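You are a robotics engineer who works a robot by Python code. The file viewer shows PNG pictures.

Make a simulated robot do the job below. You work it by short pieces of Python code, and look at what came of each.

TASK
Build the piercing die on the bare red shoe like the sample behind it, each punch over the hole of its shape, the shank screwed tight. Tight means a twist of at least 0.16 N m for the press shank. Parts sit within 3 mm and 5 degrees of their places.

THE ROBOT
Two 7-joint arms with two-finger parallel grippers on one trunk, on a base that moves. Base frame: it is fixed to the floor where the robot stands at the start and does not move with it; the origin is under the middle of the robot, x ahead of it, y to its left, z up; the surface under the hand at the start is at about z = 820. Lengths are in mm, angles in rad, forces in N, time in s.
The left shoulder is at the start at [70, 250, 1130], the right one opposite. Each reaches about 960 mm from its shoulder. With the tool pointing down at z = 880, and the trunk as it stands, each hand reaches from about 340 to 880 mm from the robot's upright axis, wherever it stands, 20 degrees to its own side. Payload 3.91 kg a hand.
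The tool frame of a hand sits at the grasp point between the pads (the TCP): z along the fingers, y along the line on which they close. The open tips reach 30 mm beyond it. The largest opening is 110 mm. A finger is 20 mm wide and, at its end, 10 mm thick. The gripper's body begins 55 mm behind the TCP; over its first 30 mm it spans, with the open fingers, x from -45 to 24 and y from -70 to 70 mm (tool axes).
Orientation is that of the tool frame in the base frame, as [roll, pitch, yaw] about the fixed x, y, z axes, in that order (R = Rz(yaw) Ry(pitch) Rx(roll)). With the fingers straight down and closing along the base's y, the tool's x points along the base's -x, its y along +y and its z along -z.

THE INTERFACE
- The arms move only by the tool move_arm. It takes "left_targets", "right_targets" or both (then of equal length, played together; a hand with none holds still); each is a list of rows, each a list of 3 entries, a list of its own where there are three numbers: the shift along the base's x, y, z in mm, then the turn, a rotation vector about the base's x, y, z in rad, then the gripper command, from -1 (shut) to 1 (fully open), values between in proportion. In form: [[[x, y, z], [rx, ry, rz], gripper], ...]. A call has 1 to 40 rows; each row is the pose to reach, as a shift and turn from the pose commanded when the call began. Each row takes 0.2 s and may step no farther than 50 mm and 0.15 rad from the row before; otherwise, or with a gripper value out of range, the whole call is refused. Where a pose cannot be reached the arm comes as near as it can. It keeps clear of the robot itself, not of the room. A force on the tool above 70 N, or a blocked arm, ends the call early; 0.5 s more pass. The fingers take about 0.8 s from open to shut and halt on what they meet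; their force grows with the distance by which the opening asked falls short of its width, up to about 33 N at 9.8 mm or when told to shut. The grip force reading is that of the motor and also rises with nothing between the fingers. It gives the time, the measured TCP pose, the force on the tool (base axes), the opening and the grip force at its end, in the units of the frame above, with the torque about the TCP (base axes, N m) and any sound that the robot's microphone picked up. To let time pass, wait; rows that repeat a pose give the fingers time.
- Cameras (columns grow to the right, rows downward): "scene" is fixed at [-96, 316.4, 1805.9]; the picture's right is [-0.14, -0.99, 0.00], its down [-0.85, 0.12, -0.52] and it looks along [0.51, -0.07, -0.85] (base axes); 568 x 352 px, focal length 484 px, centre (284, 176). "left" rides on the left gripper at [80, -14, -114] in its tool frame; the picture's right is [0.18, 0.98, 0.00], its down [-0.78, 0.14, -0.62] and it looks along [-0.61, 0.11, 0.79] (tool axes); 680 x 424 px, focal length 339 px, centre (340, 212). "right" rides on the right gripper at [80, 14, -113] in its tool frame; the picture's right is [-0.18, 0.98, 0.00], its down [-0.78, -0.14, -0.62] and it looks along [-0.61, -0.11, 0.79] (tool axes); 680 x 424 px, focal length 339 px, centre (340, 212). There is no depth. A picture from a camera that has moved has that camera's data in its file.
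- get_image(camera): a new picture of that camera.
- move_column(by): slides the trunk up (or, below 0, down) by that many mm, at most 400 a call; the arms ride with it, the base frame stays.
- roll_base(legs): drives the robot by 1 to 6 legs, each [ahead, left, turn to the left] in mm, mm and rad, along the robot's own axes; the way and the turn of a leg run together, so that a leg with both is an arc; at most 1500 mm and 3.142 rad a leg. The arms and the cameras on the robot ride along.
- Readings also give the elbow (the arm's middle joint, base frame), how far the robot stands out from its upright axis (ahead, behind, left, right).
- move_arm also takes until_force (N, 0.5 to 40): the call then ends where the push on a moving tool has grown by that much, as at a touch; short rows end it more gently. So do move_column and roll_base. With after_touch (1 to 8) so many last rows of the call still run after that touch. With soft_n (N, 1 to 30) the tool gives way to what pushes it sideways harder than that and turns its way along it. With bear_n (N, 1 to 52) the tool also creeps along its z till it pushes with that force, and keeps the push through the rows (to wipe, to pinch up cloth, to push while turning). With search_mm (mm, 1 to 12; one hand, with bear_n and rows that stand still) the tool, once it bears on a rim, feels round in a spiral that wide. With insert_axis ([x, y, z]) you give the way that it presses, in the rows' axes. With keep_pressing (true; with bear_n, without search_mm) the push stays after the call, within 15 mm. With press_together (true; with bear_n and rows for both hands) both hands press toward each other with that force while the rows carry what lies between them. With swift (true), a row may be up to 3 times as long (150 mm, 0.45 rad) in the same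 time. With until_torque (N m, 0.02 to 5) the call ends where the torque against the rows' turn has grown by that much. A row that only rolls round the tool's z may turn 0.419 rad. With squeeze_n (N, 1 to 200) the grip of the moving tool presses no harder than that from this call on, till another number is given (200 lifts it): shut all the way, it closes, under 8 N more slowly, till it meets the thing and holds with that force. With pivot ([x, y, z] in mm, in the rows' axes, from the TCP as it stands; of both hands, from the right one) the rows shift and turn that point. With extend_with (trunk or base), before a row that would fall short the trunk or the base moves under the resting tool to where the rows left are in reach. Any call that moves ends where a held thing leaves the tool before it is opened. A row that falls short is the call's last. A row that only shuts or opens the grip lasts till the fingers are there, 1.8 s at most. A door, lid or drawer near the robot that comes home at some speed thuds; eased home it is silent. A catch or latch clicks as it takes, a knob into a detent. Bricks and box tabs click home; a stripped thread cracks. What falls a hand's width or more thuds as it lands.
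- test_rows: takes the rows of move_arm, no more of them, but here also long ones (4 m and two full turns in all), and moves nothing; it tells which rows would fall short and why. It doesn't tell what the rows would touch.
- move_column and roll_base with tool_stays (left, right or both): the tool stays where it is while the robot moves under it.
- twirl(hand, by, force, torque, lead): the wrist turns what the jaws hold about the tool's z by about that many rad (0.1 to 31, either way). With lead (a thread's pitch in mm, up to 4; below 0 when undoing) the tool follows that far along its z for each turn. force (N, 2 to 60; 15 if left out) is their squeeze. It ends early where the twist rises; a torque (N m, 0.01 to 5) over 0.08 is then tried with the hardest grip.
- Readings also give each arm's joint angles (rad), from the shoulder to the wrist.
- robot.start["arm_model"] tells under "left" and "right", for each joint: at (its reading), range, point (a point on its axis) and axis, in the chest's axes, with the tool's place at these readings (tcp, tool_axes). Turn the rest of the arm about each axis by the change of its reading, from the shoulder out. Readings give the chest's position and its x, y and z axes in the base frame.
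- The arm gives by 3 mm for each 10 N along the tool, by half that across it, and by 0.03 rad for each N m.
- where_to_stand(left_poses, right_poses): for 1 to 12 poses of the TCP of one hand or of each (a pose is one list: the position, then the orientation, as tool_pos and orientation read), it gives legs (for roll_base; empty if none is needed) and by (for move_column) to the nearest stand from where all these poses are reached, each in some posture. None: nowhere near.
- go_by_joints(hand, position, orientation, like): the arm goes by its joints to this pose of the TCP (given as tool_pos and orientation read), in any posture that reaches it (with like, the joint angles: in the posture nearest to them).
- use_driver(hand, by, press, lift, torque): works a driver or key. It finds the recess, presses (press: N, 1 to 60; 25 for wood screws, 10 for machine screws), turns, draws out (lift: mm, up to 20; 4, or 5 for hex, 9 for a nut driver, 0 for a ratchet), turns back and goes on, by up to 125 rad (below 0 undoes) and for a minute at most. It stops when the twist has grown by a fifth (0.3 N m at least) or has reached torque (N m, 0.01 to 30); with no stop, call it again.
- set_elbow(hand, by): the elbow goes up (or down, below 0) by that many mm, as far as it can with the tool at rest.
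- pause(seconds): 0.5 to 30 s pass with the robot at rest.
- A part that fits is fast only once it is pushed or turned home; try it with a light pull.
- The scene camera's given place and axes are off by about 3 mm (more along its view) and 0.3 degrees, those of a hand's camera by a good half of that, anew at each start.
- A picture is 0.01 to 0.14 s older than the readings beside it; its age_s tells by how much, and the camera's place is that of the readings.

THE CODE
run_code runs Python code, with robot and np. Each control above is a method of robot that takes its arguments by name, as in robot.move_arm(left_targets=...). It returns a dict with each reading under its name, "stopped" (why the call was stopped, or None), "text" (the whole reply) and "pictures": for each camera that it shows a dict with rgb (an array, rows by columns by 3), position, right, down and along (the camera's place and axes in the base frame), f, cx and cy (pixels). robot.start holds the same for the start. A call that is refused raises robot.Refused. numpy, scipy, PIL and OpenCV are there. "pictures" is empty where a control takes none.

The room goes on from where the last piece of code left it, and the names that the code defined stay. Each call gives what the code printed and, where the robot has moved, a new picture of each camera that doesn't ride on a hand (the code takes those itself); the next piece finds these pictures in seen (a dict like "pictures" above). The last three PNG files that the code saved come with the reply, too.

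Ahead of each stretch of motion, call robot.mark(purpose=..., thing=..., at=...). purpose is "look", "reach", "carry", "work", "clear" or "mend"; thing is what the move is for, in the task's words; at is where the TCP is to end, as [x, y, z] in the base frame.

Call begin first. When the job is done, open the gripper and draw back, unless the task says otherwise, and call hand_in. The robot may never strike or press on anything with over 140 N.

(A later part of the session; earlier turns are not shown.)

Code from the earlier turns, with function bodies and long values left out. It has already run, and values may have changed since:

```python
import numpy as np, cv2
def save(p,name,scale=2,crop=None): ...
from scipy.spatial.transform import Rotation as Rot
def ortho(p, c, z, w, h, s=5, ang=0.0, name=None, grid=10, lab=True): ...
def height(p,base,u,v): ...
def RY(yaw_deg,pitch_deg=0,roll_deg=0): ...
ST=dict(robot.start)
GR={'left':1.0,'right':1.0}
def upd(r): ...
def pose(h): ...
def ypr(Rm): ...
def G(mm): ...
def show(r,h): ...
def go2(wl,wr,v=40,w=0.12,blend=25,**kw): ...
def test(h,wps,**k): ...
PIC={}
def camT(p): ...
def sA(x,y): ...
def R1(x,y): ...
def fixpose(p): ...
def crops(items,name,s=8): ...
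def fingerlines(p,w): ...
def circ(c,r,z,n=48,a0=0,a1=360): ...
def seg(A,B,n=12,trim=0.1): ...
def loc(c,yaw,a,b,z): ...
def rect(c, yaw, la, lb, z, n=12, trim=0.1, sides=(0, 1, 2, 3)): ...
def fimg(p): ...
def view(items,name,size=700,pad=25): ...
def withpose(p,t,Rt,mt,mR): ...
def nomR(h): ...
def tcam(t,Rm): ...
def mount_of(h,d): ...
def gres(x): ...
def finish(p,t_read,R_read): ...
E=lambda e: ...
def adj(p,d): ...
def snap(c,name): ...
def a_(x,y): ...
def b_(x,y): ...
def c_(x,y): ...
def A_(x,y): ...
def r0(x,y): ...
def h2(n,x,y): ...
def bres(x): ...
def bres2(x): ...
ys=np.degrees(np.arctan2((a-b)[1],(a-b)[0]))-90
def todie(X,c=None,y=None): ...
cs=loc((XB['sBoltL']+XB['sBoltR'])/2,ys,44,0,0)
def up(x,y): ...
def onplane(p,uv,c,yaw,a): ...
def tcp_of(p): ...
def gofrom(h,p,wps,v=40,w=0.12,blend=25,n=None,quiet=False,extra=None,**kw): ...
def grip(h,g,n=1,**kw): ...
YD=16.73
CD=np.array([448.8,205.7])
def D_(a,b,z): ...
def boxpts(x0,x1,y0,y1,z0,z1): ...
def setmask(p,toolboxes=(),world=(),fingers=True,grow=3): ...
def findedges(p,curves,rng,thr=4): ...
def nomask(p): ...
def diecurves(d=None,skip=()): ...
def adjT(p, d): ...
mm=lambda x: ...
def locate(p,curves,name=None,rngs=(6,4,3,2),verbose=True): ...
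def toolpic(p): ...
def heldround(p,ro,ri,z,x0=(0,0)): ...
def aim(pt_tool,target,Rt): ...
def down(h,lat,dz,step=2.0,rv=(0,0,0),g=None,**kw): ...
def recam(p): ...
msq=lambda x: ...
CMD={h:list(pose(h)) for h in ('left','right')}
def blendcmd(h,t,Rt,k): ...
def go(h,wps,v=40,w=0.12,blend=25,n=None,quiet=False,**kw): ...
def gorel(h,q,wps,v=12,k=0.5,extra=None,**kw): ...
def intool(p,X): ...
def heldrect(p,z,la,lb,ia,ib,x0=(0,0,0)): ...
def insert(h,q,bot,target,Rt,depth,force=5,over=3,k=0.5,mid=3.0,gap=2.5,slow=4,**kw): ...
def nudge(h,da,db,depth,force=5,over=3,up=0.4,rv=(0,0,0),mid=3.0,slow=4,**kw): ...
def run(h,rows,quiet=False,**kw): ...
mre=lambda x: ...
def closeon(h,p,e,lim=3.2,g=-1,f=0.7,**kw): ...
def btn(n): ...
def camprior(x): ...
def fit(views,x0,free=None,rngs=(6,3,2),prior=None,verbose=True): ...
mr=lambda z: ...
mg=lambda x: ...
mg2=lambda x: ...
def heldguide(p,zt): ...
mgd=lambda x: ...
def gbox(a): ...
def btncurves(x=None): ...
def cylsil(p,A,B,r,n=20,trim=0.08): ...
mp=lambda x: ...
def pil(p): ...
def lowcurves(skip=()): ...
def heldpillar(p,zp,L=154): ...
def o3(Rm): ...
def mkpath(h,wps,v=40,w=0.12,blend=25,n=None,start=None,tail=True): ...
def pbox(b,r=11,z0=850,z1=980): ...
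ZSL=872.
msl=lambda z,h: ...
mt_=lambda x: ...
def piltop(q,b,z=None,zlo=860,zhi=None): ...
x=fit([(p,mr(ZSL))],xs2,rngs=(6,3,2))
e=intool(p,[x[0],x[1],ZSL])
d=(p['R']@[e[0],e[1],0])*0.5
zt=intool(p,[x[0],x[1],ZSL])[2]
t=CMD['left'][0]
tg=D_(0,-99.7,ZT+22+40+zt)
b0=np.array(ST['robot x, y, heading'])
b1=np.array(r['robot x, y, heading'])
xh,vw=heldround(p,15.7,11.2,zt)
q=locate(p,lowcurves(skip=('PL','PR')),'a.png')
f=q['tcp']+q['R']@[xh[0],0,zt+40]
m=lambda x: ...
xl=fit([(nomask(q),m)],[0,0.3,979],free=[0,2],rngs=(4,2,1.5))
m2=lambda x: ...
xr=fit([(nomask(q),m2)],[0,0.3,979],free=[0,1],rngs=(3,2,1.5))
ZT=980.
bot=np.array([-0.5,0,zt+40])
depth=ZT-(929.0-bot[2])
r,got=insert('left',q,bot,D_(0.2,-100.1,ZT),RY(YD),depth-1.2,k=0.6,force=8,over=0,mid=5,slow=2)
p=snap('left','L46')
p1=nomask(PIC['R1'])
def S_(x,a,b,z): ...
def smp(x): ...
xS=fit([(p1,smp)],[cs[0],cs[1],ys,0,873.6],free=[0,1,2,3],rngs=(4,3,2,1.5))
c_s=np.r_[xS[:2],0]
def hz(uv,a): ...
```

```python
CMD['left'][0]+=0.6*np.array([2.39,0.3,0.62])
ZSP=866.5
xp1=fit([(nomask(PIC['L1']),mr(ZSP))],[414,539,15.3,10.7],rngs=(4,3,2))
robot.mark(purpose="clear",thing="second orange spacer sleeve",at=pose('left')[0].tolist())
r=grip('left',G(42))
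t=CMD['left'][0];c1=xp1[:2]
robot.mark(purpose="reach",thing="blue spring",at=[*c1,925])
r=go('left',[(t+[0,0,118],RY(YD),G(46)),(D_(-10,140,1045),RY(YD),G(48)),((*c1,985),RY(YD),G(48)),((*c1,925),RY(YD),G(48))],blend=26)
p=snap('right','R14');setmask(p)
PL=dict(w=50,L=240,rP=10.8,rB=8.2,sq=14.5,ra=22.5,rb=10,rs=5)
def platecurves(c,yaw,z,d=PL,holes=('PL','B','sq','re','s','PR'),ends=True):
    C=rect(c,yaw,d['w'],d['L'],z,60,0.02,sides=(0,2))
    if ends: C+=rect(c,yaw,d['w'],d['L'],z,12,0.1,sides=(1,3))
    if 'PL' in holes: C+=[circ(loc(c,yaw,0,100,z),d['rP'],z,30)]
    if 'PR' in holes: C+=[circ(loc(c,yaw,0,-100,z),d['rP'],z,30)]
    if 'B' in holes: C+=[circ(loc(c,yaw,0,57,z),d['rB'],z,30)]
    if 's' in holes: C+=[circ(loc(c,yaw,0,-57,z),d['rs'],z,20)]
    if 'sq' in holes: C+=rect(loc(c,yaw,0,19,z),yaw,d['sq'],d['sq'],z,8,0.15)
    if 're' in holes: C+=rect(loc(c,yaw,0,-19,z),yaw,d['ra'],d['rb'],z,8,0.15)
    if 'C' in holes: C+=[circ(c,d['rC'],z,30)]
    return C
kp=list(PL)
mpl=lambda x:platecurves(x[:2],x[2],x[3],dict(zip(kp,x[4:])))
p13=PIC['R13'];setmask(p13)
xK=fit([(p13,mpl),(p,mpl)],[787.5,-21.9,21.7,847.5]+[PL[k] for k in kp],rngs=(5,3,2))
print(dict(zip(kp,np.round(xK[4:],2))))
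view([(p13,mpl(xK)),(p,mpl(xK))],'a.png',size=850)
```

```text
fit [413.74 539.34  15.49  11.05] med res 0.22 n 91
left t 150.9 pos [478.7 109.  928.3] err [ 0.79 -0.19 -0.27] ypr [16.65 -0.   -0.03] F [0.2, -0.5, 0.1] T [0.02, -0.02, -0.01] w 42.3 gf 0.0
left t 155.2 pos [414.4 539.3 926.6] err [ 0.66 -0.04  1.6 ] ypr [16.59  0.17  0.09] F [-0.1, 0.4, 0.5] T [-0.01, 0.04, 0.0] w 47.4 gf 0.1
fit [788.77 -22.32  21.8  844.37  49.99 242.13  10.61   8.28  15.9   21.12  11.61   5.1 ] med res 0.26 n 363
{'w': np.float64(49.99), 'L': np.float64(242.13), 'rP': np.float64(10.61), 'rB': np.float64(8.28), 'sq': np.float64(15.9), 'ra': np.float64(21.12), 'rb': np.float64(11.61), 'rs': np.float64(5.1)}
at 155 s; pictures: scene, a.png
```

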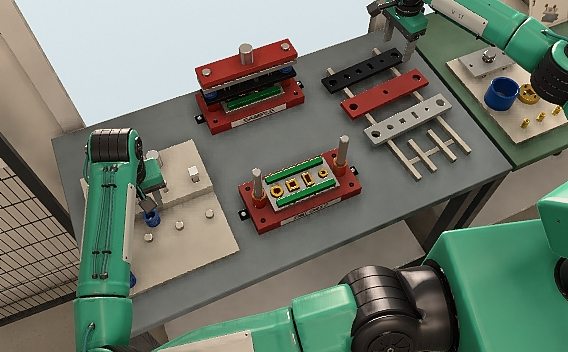

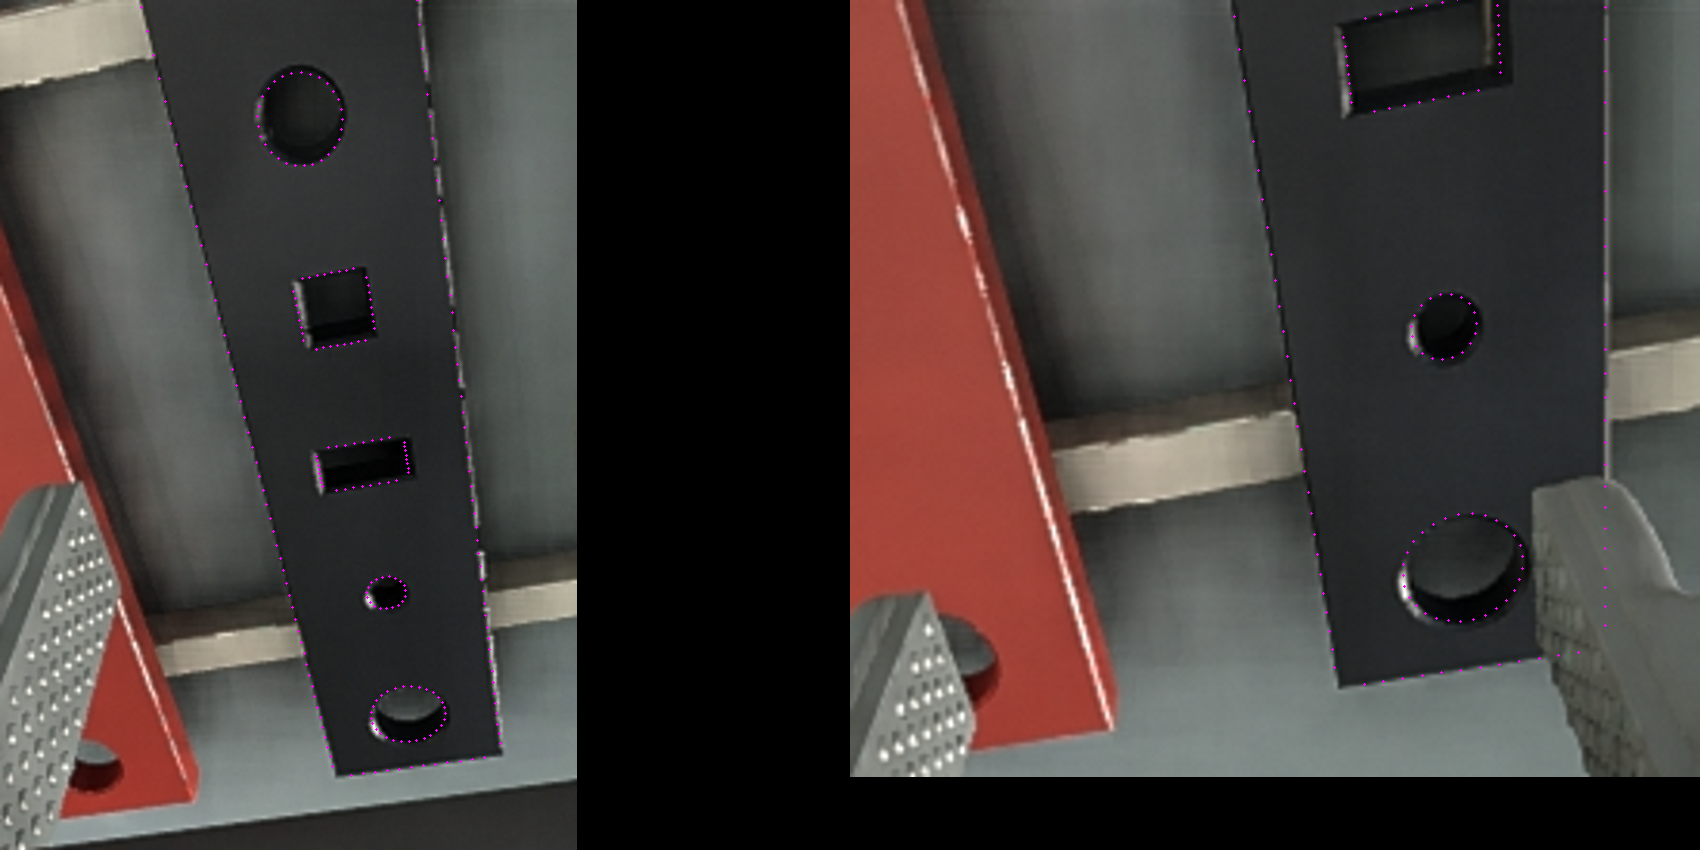

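```python
xK1=fit([(p13,mpl)],xK,rngs=(4,3,2));xK2=fit([(p,mpl)],xK1,free=[0,1,2,3],rngs=(4,3,2))
ZK=847.0
xK1=fit([(p13,mpl)],np.r_[xK1[:3],ZK,xK1[4:]],free=[0,1,2],rngs=(4,3,2))
cK=xK1[:2];yK=xK1[2]
wp=[((*loc(cK,yK,0,-12,0)[:2],915),RY(yK-90),G(68)),((*cK,895),RY(yK-90),G(68)),((*cK,ZK+16),RY(yK-90),G(66))]
test('right',wp)
robot.mark(purpose="reach",thing="black stripper plate",at=[*cK,ZK+16])
r=go('right',wp,v=30,blend=16)
p=snap('right','R15');setmask(p)
x=fit([(p,mpl)],xK1,free=[0,1,2,3],rngs=(6,3,2));e=intool(p,[x[0],x[1],x[3]]);print(e,ypr(p['R']))
view([(p,mpl(x))],'a.png',size=1100,pad=40)
```

```text
fit [788.58 -21.39  21.82 845.93  49.64 240.87  10.39   8.76  15.71  20.4   10.31   5.15] med res 0.22 n 247
fit [787.8  -21.68  22.11 846.71  49.64 240.87  10.39   8.76  15.71  20.4   10.31   5.15] med res 0.23 n 118
fit [788.53 -20.97  21.83 847.    49.64 240.87  10.39   8.76  15.71  20.4   10.31   5.15] med res 0.27 n 245
8 rows: right hand would fall short: row 3, 4, 5, 6, 7, 8 (row 3: joint 4 at its end (1 is at the shoulder); short by 18.0 mm and 0.0 rad; no clear posture reaches the last pose from here; it does with the base 100.0 mm ahead and 0.0 to the left; it does with the tool turned by [0.192, -0.489, 0.0] rad about the base axes; with extend_with the robot looks for a place from which the rows are in reach)
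right t 156.5 pos [788.5 -50.9 921.8] err [ -0.03 -29.93  58.8 ] ypr [-68.16   0.17  -0.03] F [-0.1, 0.5, -0.3] T [-0.03, 0.02, 0.02] w 68.3 gf 0.0
   > right hand out of reach, approached as far as the arm can: row 3 (row 3: the arm is stretched; short by 15.0 mm and 0.0 rad)
fit [787.36 -21.63  21.9  846.67  49.64 240.87  10.39   8.76  15.71  20.4   10.31   5.15] med res 0.27 n 197
[27.78  9.38 75.12] [-68.18   0.13   0.  ]
at 156 s; pictures: scene, a.png
```

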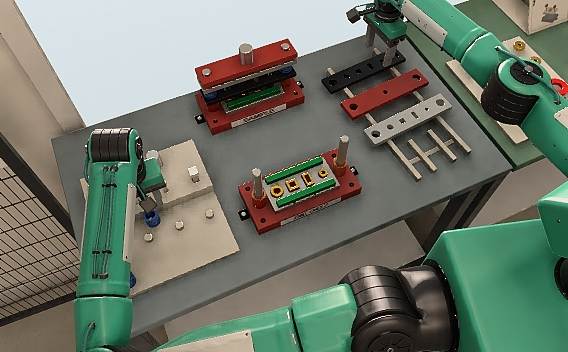

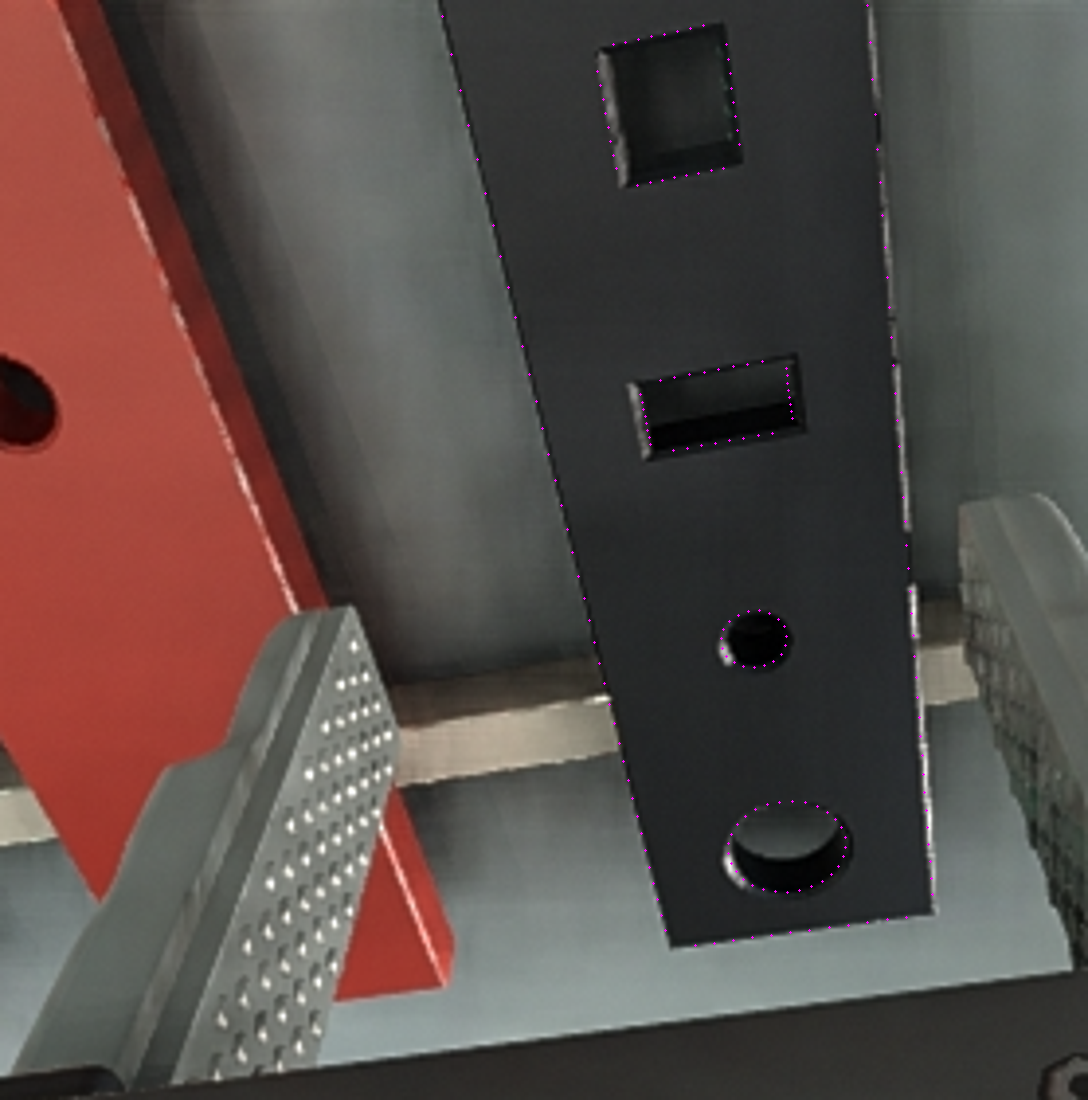

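```python
robot.mark(purpose="reach",thing="black stripper plate",at=[*cK,ZK+16])
pl0=pose('left')[0]
r=upd(robot.roll_base(legs=[[45,0,0]],tool_stays='both'));print(r['text'])
CMD['right']=list(pose('right'));CMD['left'][0]=pose('left')[0]-0.5*np.array([0.66,0,1.6])
cK=np.array([787.9,-21.4]);yK=21.87
wp=[((*cK,890),RY(yK-90),G(68)),((*cK,ZK+16),RY(yK-90),G(66))]
tt=test('right',wp,v=25,blend=12)
if tt['text'].startswith('every row'):
    r=go('right',wp,v=25,blend=12)
    p=snap('right','R16');setmask(p)
    x=fit([(p,mpl)],np.r_[cK,yK,ZK,xK1[4:]],free=[0,1,2],rngs=(6,3,2));e=intool(p,[x[0],x[1],x[3]]);print(e,ypr(p['R']))
    view([(p,mpl(x))],'a.png',size=1100,pad=40)
```

```text
t: 158.4
left_tool_pos: [416.0, 540.3, 926.0]
left_orientation: [-3.141, 0.002, -2.851]
left_wrist_force: [0.0, 0.0, -0.1]
left_torque: [0.0, -0.03, 0.03]
left_grip_width: 47.4
left_finger_force: 0.1
left_joint angles: [-0.543, 1.211, 0.836, 1.899, 1.349, -1.902, 0.346]
left_elbow: [60.3, 537.3, 999.9]
right_tool_pos: [787.1, -51.4, 921.4]
right_orientation: [-3.14, 0.003, 1.952]
right_wrist_force: [0.7, 0.3, -0.5]
right_torque: [-0.03, 0.01, -0.02]
right_grip_width: 68.3
right_finger_force: 0.1
right_joint angles: [1.573, -0.033, -1.578, 0.78, -1.567, 1.566, -1.134]
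right_elbow: [514.5, -311.6, 1115.1]
trunk travel left (down, up): [-550.0, 390.0]
robot x, y, heading: [45.1, -94.2, 0.005]
stands out: [803.0, 290.0, 702.0, 309.0]
chest position: [50.0, -90.5, 1114.5]
chest axes: [[1.0, 0.0023, -0.0036], [-0.0023, 1.0, -0.0023], [0.0036, 0.0023, 1.0]]
6 rows: every row is in reach
right t 160.1 pos [786.9 -19.8 863.5] err [-1.   1.6  0.5] ypr [-68.16  -0.06  -0.26] F [0.0, 0.2, -0.8] T [0.01, 0.0, 0.05] w 65.6 gf 0.1
fit [788.42 -21.78  21.76 847.    49.64 240.87  10.39   8.76  15.71  20.4   10.31   5.15] med res 0.29 n 134
[-2.04  0.49 16.39] [-68.15  -0.05  -0.22]
at 160 s; pictures: scene, a.png
```

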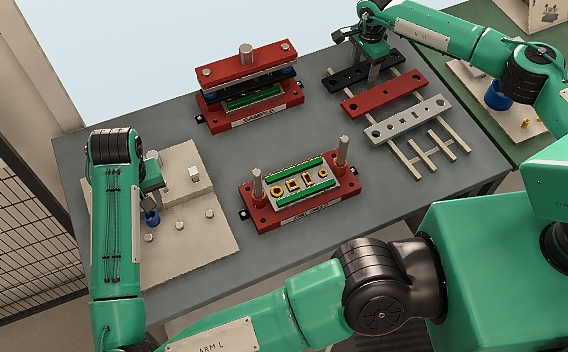

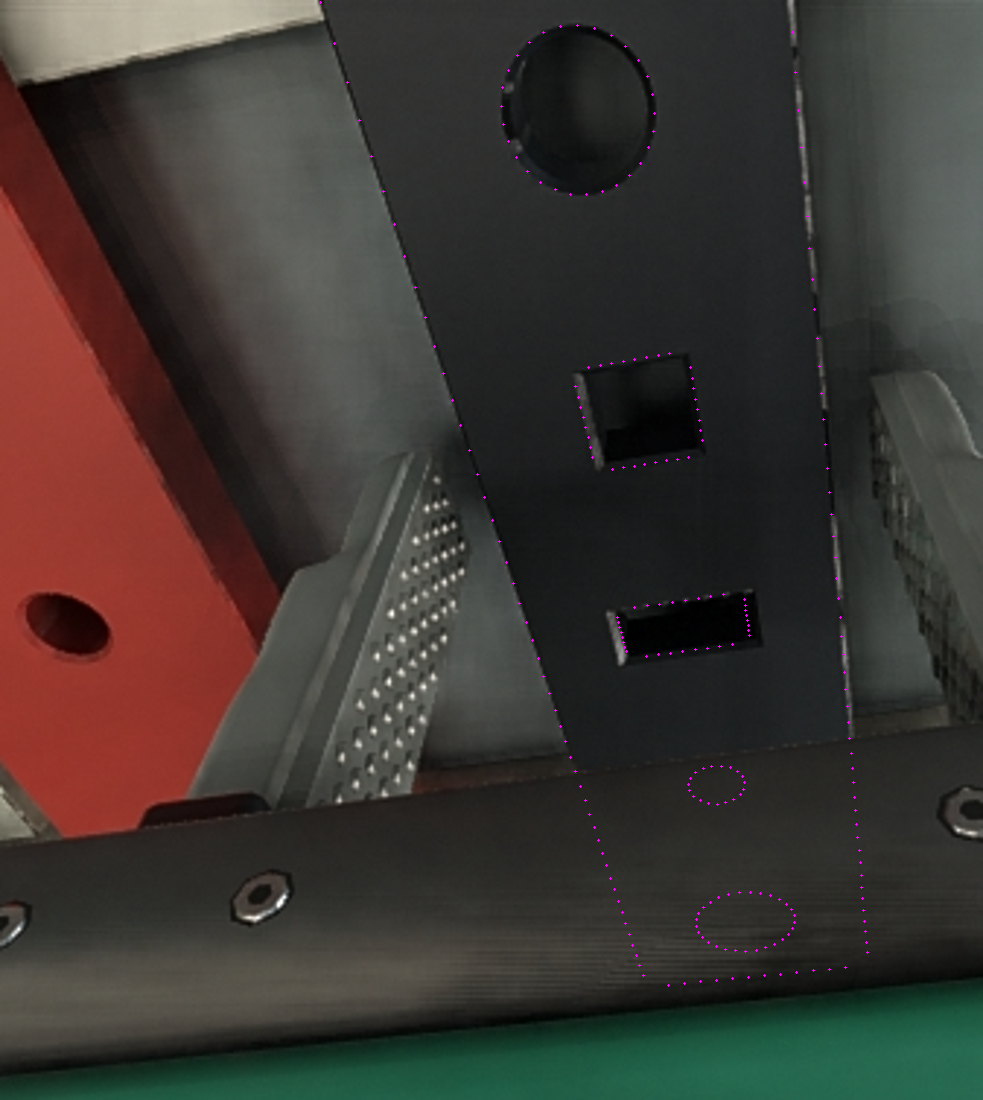

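```python
d=(p['R']@[-1.8,e[1],0])*0.7
r=run('right',[[[d[0],d[1],0],[0,0,0],-1]])
p=snap('right','R17');zt=intool(p,[x[0],x[1],ZK])[2];print('top in tool',zt)
assert 46<ST['right_grip_width']<52
def heldplate(p,zt,d,holes,x0=(0,0,0,0)):
    setmask(p);q=toolpic(p);q['mask']=p['mask']
    def m(x):
        C=platecurves((0,0),-90,0,d,holes,ends=False)   # +b of the plate along tool +x
        Rm=Rot.from_euler('zy',[x[2],x[3]],degrees=True).as_matrix()
        return [(c*[1,-1,1])@Rm.T+[x[0],x[1],x[4]] for c in C]
    x=fit([(q,m)],[*x0,zt],prior=lambda x:np.array([x[3]/0.3,(x[4]-zt)/0.5]),rngs=(5,3,2));return x,(q,m(x))
DK=dict(zip(kp,xK1[4:]));DK.update(sq=15.5,ra=22.5,rb=10.3)
xh0,vw=heldplate(p,zt,DK,('B','sq','re'))
t=CMD['right'][0];tg=D_(0,0,ZT+12+10+zt)
wp=[(t+[0,0,45],None,-1),((640,10,tg[2]+12),RY(-71),-1),(tg+[0,0,14],RY(YD-90),-1),(tg,RY(YD-90),-1)]
tt=test('right',wp+[(D_(0,0,912),None,-1)],blend=28)
if tt['text'].startswith('every row'):
    robot.mark(purpose="carry",thing="black stripper plate",at=D_(0,0,916).tolist())
    r=go('right',wp,v=35,blend=28)
    p=snap('right','R18');xh,vw=heldplate(p,zt,DK,('B','sq','re'));view([vw],'b.png',size=1000);save(p,'r.png',2)
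```

```text
right t 160.9 pos [786.9 -21.5 863.3] err [-1.76  0.89  0.29] ypr [-68.16   0.17   0.03] F [-2.5, -0.7, 0.7] T [0.04, 0.01, -0.02] w 49.4 gf 33.4
top in tool 17.092464079267245
fit [-1.03  0.15 -0.35  0.07 16.76] med res 0.33 n 123
20 rows: every row is in reach
right t 165.0 pos [ 448.4  205.9 1018. ] err [-0.4   0.2  -1.09] ypr [-73.09  -0.11  -0.03] F [0.2, 0.0, -9.8] T [0.06, -0.01, -0.01] w 49.5 gf 32.4
fit [-1.65 -0.21 -0.17  0.11 17.32] med res 0.42 n 121
at 165 s; pictures: scene, b.png, r.png
```

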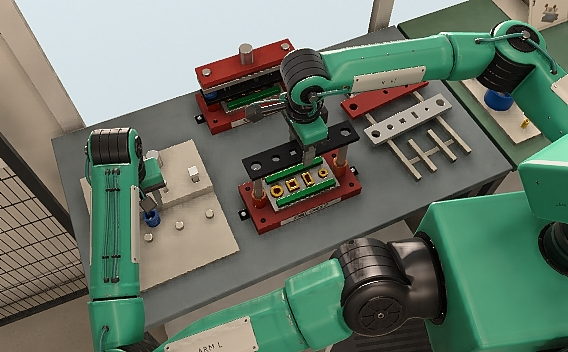

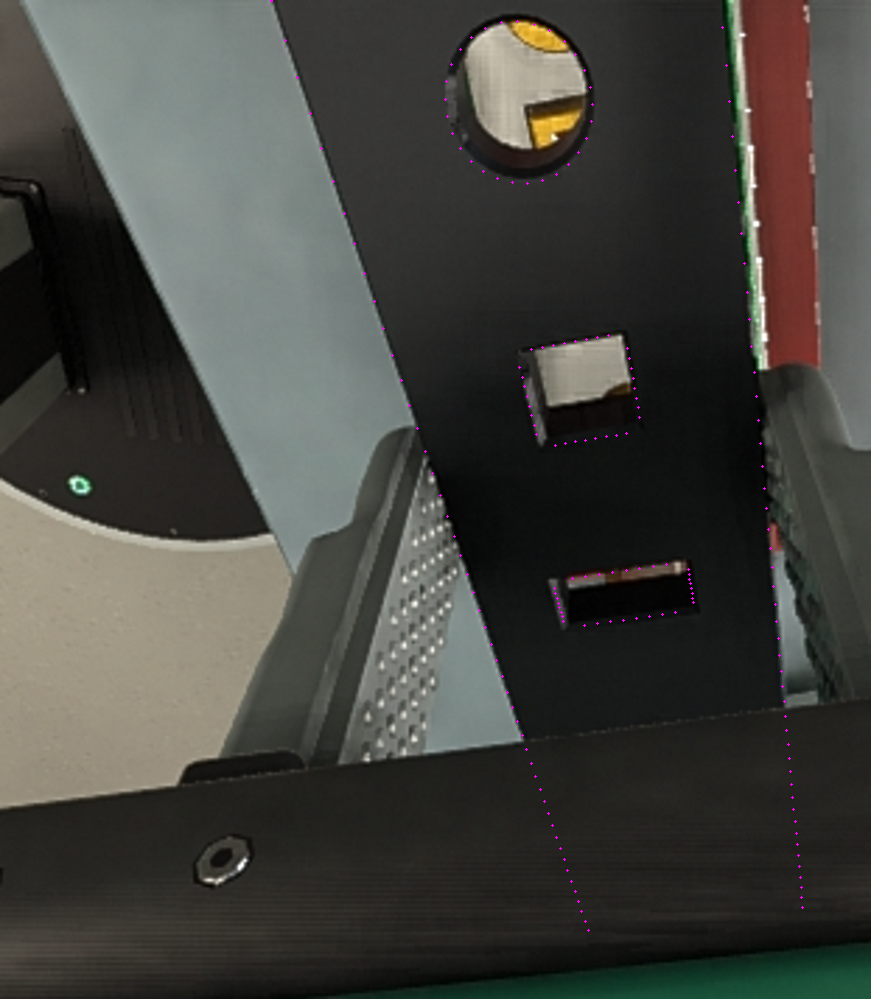

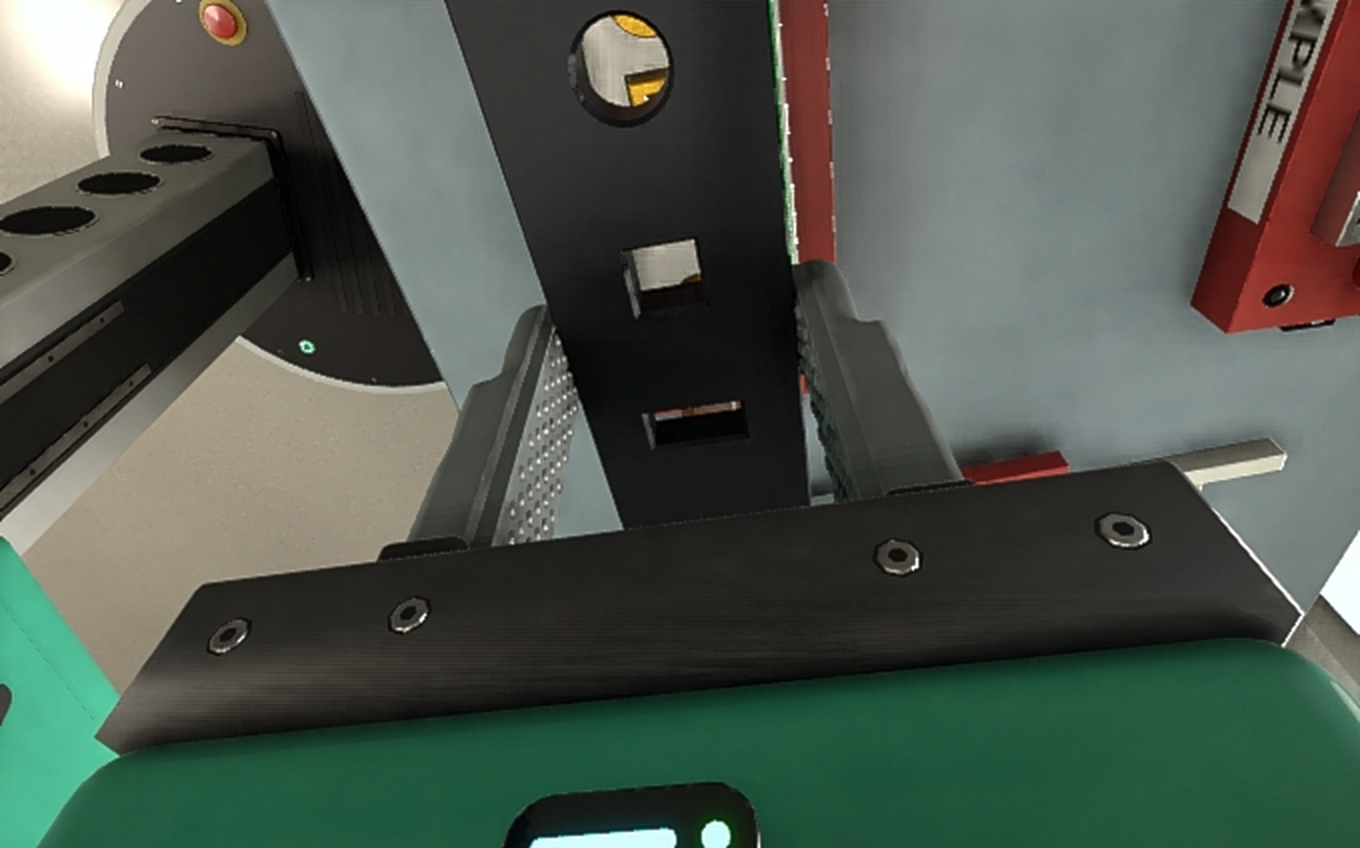

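```python
S=snap('scene','S6');p=PIC['R18']
t,Rt=tcp_of(p);print(todie(p['t_read'],CD,YD),todie(p['t_cam'],CD,YD),'cmd',todie(CMD['right'][0],CD,YD),ypr(Rt))
cen=np.array([-1.2,0,17.0]);pc=t+Rt@cen;print('plate top centre by hand',todie(pc,CD,YD))
def sceneplate(S,z,d,th=10):
    def m(x):
        c=D_(x[0],x[1],0);y=YD+x[2];zz=x[3]
        C=[]
        for b0,b1 in ((50,118),(-118,-62)):
            C+=[seg(loc(c,y,25,b0,zz),loc(c,y,25,b1,zz),14,0.02),seg(loc(c,y,-25,b0,zz-th),loc(c,y,-25,b1,zz-th),14,0.02)]
        C+=[seg(loc(c,y,-25,120,zz),loc(c,y,25,120,zz),12),seg(loc(c,y,-25,-120,zz-th),loc(c,y,25,-120,zz-th),12)]
        return C
    x=fit([(S,m)],[0,0,0,z],free=[0,1,2],rngs=(2,1.5,1));return x,(S,m(x))
xs,vw=sceneplate(S,pc[2]-0.6,DK)
q=dict(p);setmask(q,[boxpts(-120,120,-25,25,17,27)])
m=lambda x:[seg(D_(60+x[0],-20,850),D_(60+x[0],70,850),30)]
fit([(q,m)],[0],rngs=(4,2))
view([vw],'a.png',size=1300,pad=20)
```

```text
[  -0.33    0.31 1018.  ] [   0.04    1.55 1017.55] cmd [  -0.01    0.01 1019.06] [-73.06  -0.18  -0.01]
plate top centre by hand [  -0.14   -0.22 1000.77]
fit [   1.72    1.07    0.12 1000.17] med res 0.11 n 72
fit [-1.36] med res 0.16 n 21
at 165 s; pictures: a.png
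```

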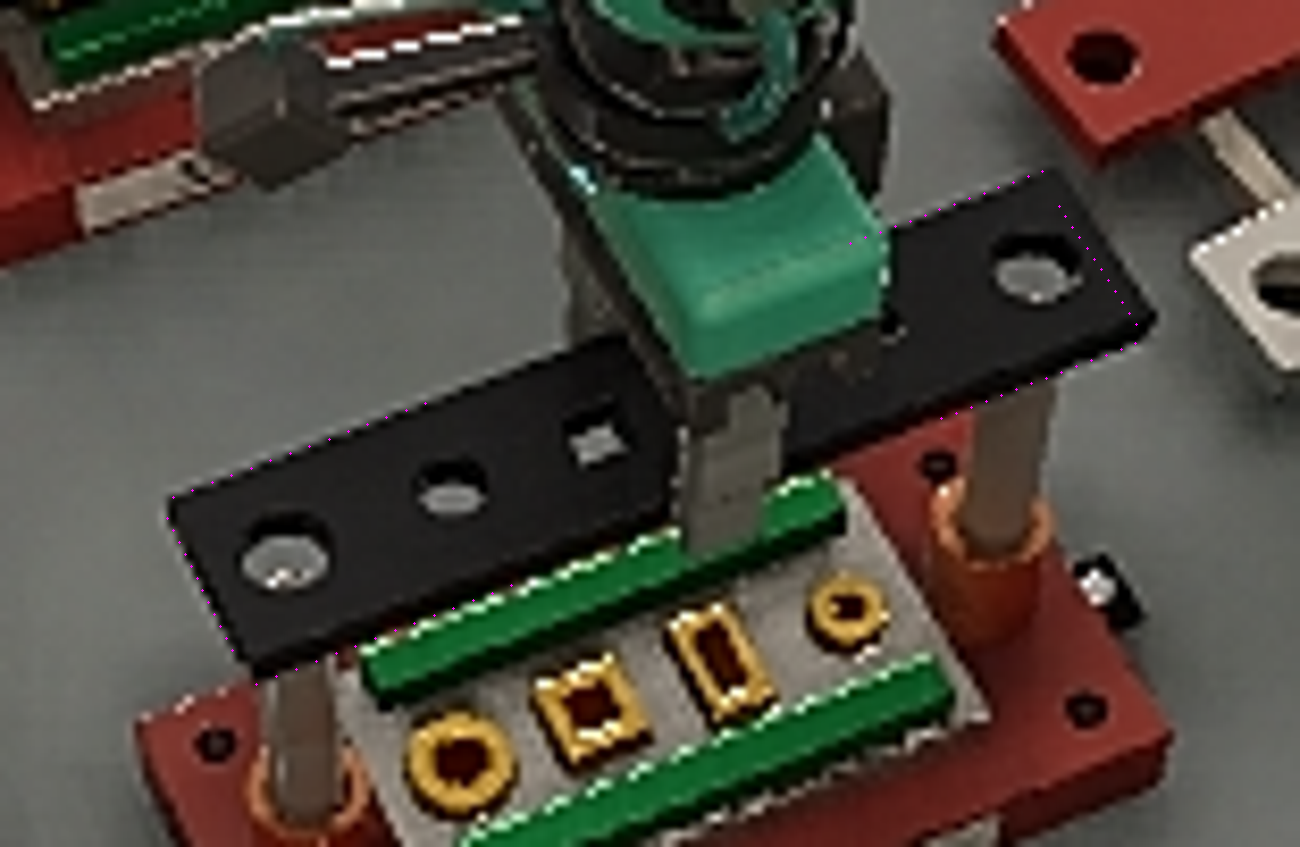

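```python
def sceneplate(S,z,th=10):
    def m(x):
        c=D_(x[0],x[1],0);y=YD+x[2];zz=x[3];C=[]
        for b0,b1 in ((50,118),(-118,-68)):
            C+=[seg(loc(c,y,25,b0,zz),loc(c,y,25,b1,zz),14,0.02),seg(loc(c,y,-25,b0,zz-th),loc(c,y,-25,b1,zz-th),14,0.02)]
        C+=[seg(loc(c,y,-25,120,zz-th),loc(c,y,25,120,zz-th),12),seg(loc(c,y,-25,-120,zz),loc(c,y,25,-120,zz),12)]
        return C
    x=fit([(S,m)],[0,0,0,z],free=[0,1,2],rngs=(2,1.5,1));return x,(S,m(x))
xs,vw=sceneplate(S,pc[2]-0.6)
for b in (100,-100):
    m=lambda x:cylsil(S,D_(0,b+x[0],900),D_(0,b+x[0],950),9.85,14,0.02)
    fit([(S,m)],[0],rngs=(1.5,1))
view([vw],'a.png',size=1300,pad=20)
```

```text
fit [   1.73   -0.32    0.08 1000.17] med res 0.12 n 79
fit [0.66] med res 0.21 n 27
fit [-0.62] med res 0.14 n 24
at 165 s; pictures: a.png
```

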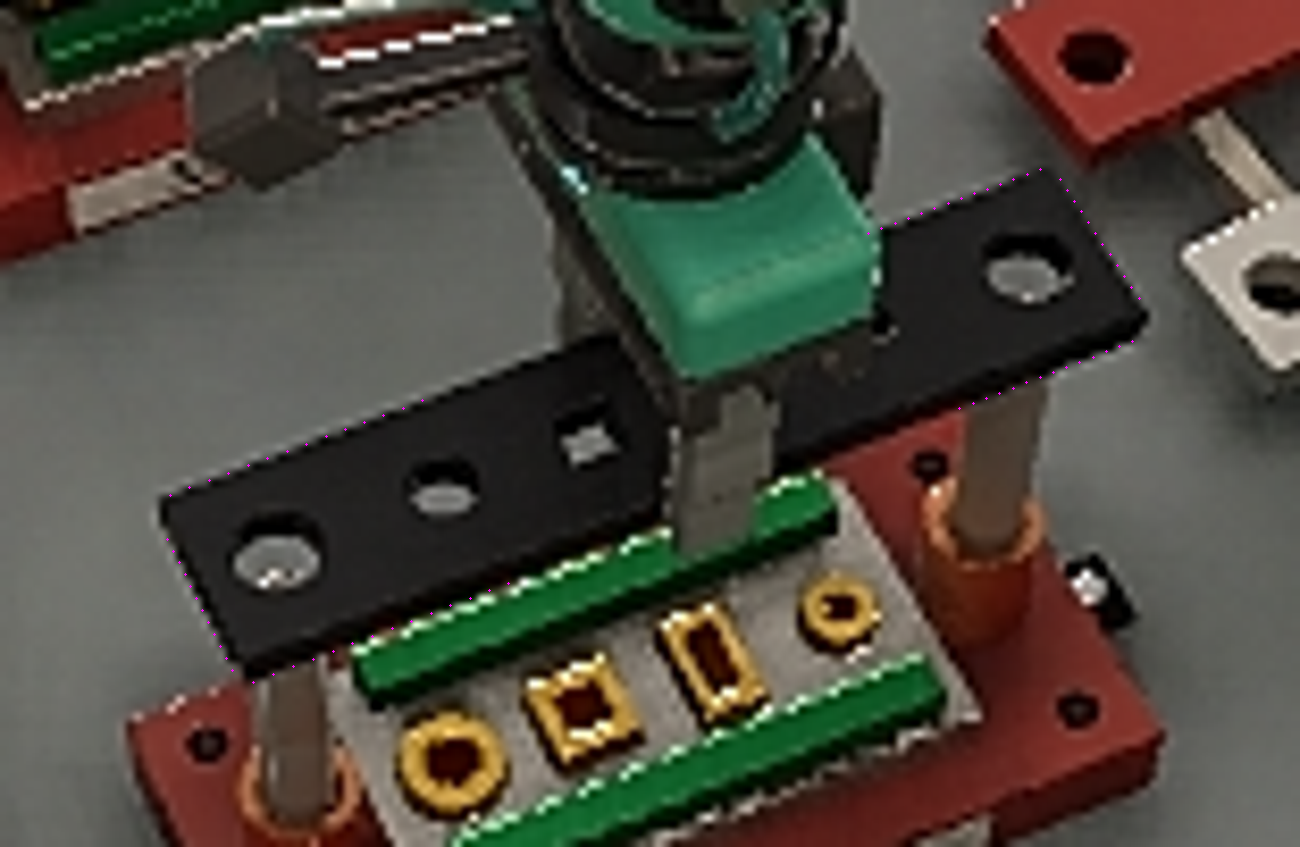

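```python
def lower(h,da,db,gap,depth,force=8,over=3,mid=5,slow=4,rv=(0,0,0),ent=4,**kw):
    l=loc((0,0),YD,da,db,0);z0=pose(h)[0][2];zs=[];z=-gap
    while z<depth+over:
        if z<-2.6: st=min(4,-2.5-z) if z+4<-1.5 else max(1.5,-2.5-z)
        elif z<ent or z>depth-slow: st=1.7
        else: st=min(mid,max(1.7,depth-slow+1.7-z))
        z+=st;zs.append(-(z+gap))
    assert len(zs)<=40,len(zs)
    r=run(h,[[[float(l[0]),float(l[1]),float(z)],[float(a) for a in rv],GR[h]] for z in zs],until_force=force,**kw)
    got=z0-pose(h)[0][2]-gap;print('rows',len(zs),'in by %.1f of %.1f'%(got,depth));return r,got
r,got=lower('right',-1.0,0.3,11,89.5,force=9,rv=(0.002,0,-0.002))
p=snap('right','R19');save(p,'r.png',1.5)
```

```text
right t 171.3 pos [448.5 207.8 917.1] err [0.76 2.09 3.04] ypr [-73.49  -0.     0.09] F [-1.0, -1.5, -8.0] T [-0.07, -0.03, -0.03] w 49.5 gf 33.4
   > stopped in row 28 (right hand): the force on the tool changed by as much as was asked; the commanded pose now lies on the row's line, as far along as the tool got
rows 28 in by 89.9 of 89.5
at 171 s; pictures: scene, r.png
```

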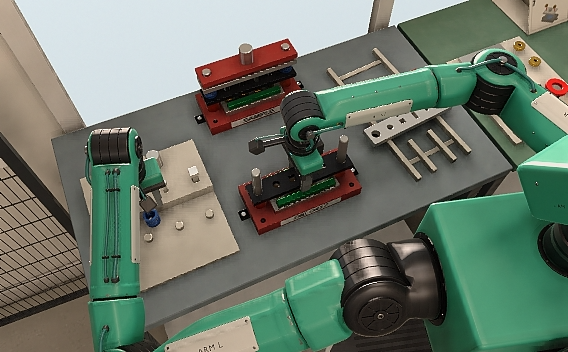

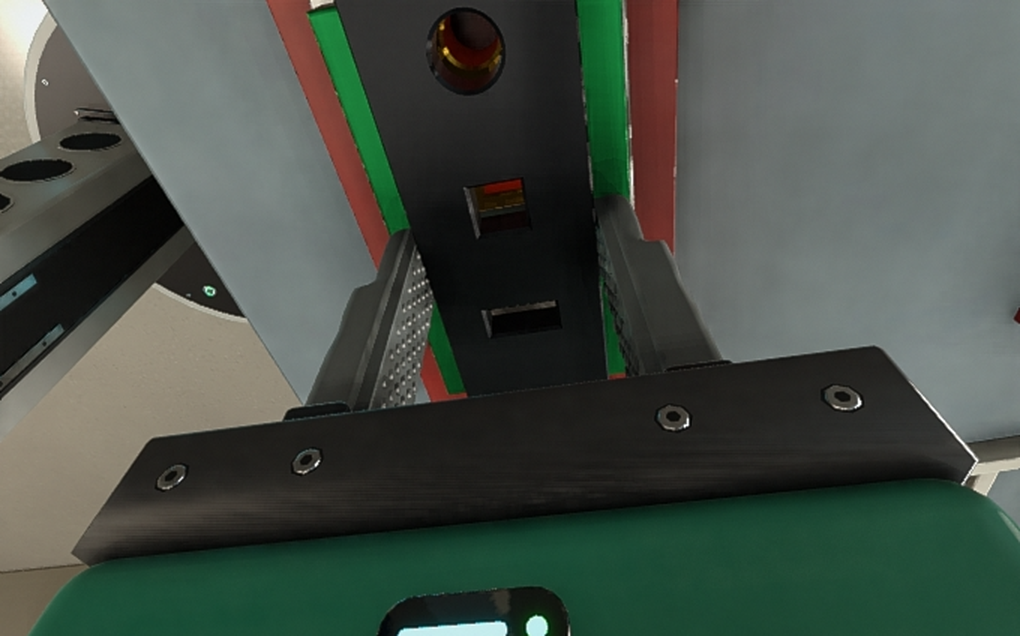

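```python
robot.mark(purpose="clear",thing="black stripper plate",at=pose('right')[0].tolist())
r=grip('right',G(62))
t=CMD['right'][0];cW=np.array([608.5,-93.7]);hv=loc(cW,21.7,0,8,935)
wp=[(t+[0,0,118],None,G(66)),(D_(40,-170,1030),RY(-70),G(68)),(hv+[0,0,30],RY(-68.3),G(68)),(hv,RY(-68.3),G(68))]
assert test('right',wp)['text'].startswith('every')
robot.mark(purpose="reach",thing="silver punch holder plate",at=hv.tolist())
r=go('right',wp,blend=26)
p=snap('left','L47');setmask(p)
x=fit([(p,mr(ZSP))],xp1,rngs=(5,3,2));print(intool(p,[x[0],x[1],ZSP]))
robot.mark(purpose="reach",thing="blue spring",at=[x[0],x[1],ZSP+12])
r=gorel('left',p,[((x[0],x[1],ZSP+13),RY(YD),G(46))],v=20,k=0.7)
p=snap('left','L48');setmask(p)
x=fit([(p,mr(ZSP))],x,rngs=(5,3,2));e=intool(p,[x[0],x[1],ZSP]);print(e)
view([(p,msl(ZSP,34.5)(x))],'a.png',size=900,pad=60)
```

```text
right t 172.0 pos [447.5 207.8 918.5] err [-0.4   1.68  1.4 ] ypr [-73.49  -0.06   0.09] F [-0.5, -1.0, -0.4] T [0.03, 0.01, 0.01] w 61.7 gf 0.1
17 rows: every row is in reach
right t 175.6 pos [604.9 -85.6 935.9] err [-0.64  0.67  0.9 ] ypr [-68.5    0.06  -0.09] F [-0.1, -0.6, 0.5] T [0.02, 0.01, 0.0] w 67.8 gf 0.1
fit [414.36 539.5   15.7   10.61] med res 0.25 n 91
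[ 1.96 -0.59 60.11]
left t 177.1 pos [412.7 539.3 880.6] err [-1.6  -0.1   1.52] ypr [16.71  0.06 -0.09] F [0.0, 0.5, -0.1] T [-0.03, 0.0, -0.01] w 45.7 gf 0.0
fit [413.27 539.16  15.57  10.54] med res 0.34 n 89
[ 0.38 -0.79 14.4 ]
at 177 s; pictures: scene, a.png
```

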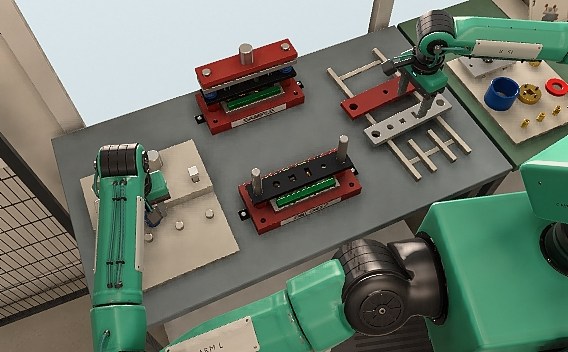

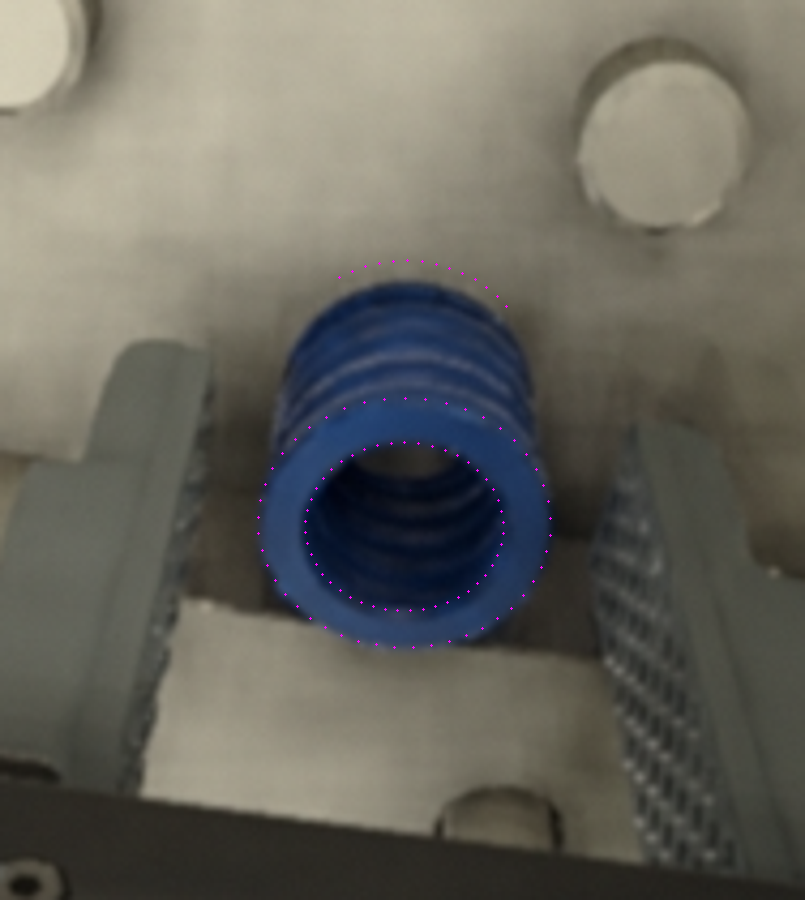

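```python
m=lambda x:[circ(x[:2],x[2],x[4]),circ(x[:2],x[3],x[4]),circ(x[:2],x[2],x[5],16,YD+135,YD+225)]
for n in ('L47','L48','L1','L2'):
    pp=nomask(PIC[n]) if n in('L1','L2') else PIC[n]
    xx=fit([(pp,m)],[415.5,540,16,10.8,862,832],free=[0,1,2,3,4],rngs=(4,3,2))
xx=fit([(PIC['L47'],m),(PIC['L48'],m),(nomask(PIC['L0']),m),(nomask(PIC['L9']),m),(nomask(PIC['L42']),m)],[415.5,540,16,10.8,862,832],free=[0,1,2,3,4],rngs=(4,3,2))
view([(PIC['L48'],m(xx)),(PIC['L42'],m(xx)),(PIC['L9'],m(xx)),(PIC['L47'],m(xx))],'a.png',size=600)
crops([(PIC['R1'],(215,125,295,215),[np.array([S_(xS,a,-100+bb,z) for a,bb in ((0,-16),(0,16))]) for z in (900,910,920,930)])],'b.png',s=12)
```

```text
fit [416.45 540.59  16.17  10.92 861.39 832.  ] med res 0.23 n 108
fit [415.87 540.52  16.14  10.89 861.85 832.  ] med res 0.30 n 105
fit [415.61 539.17  15.81  11.28 862.91 832.  ] med res 0.17 n 107
fit [415.98 539.49  15.64  11.43 864.02 832.  ] med res 0.22 n 110
fit [415.8  540.08  15.93  10.82 862.93 832.  ] med res 0.38 n 546
at 177 s; pictures: a.png, b.png
```

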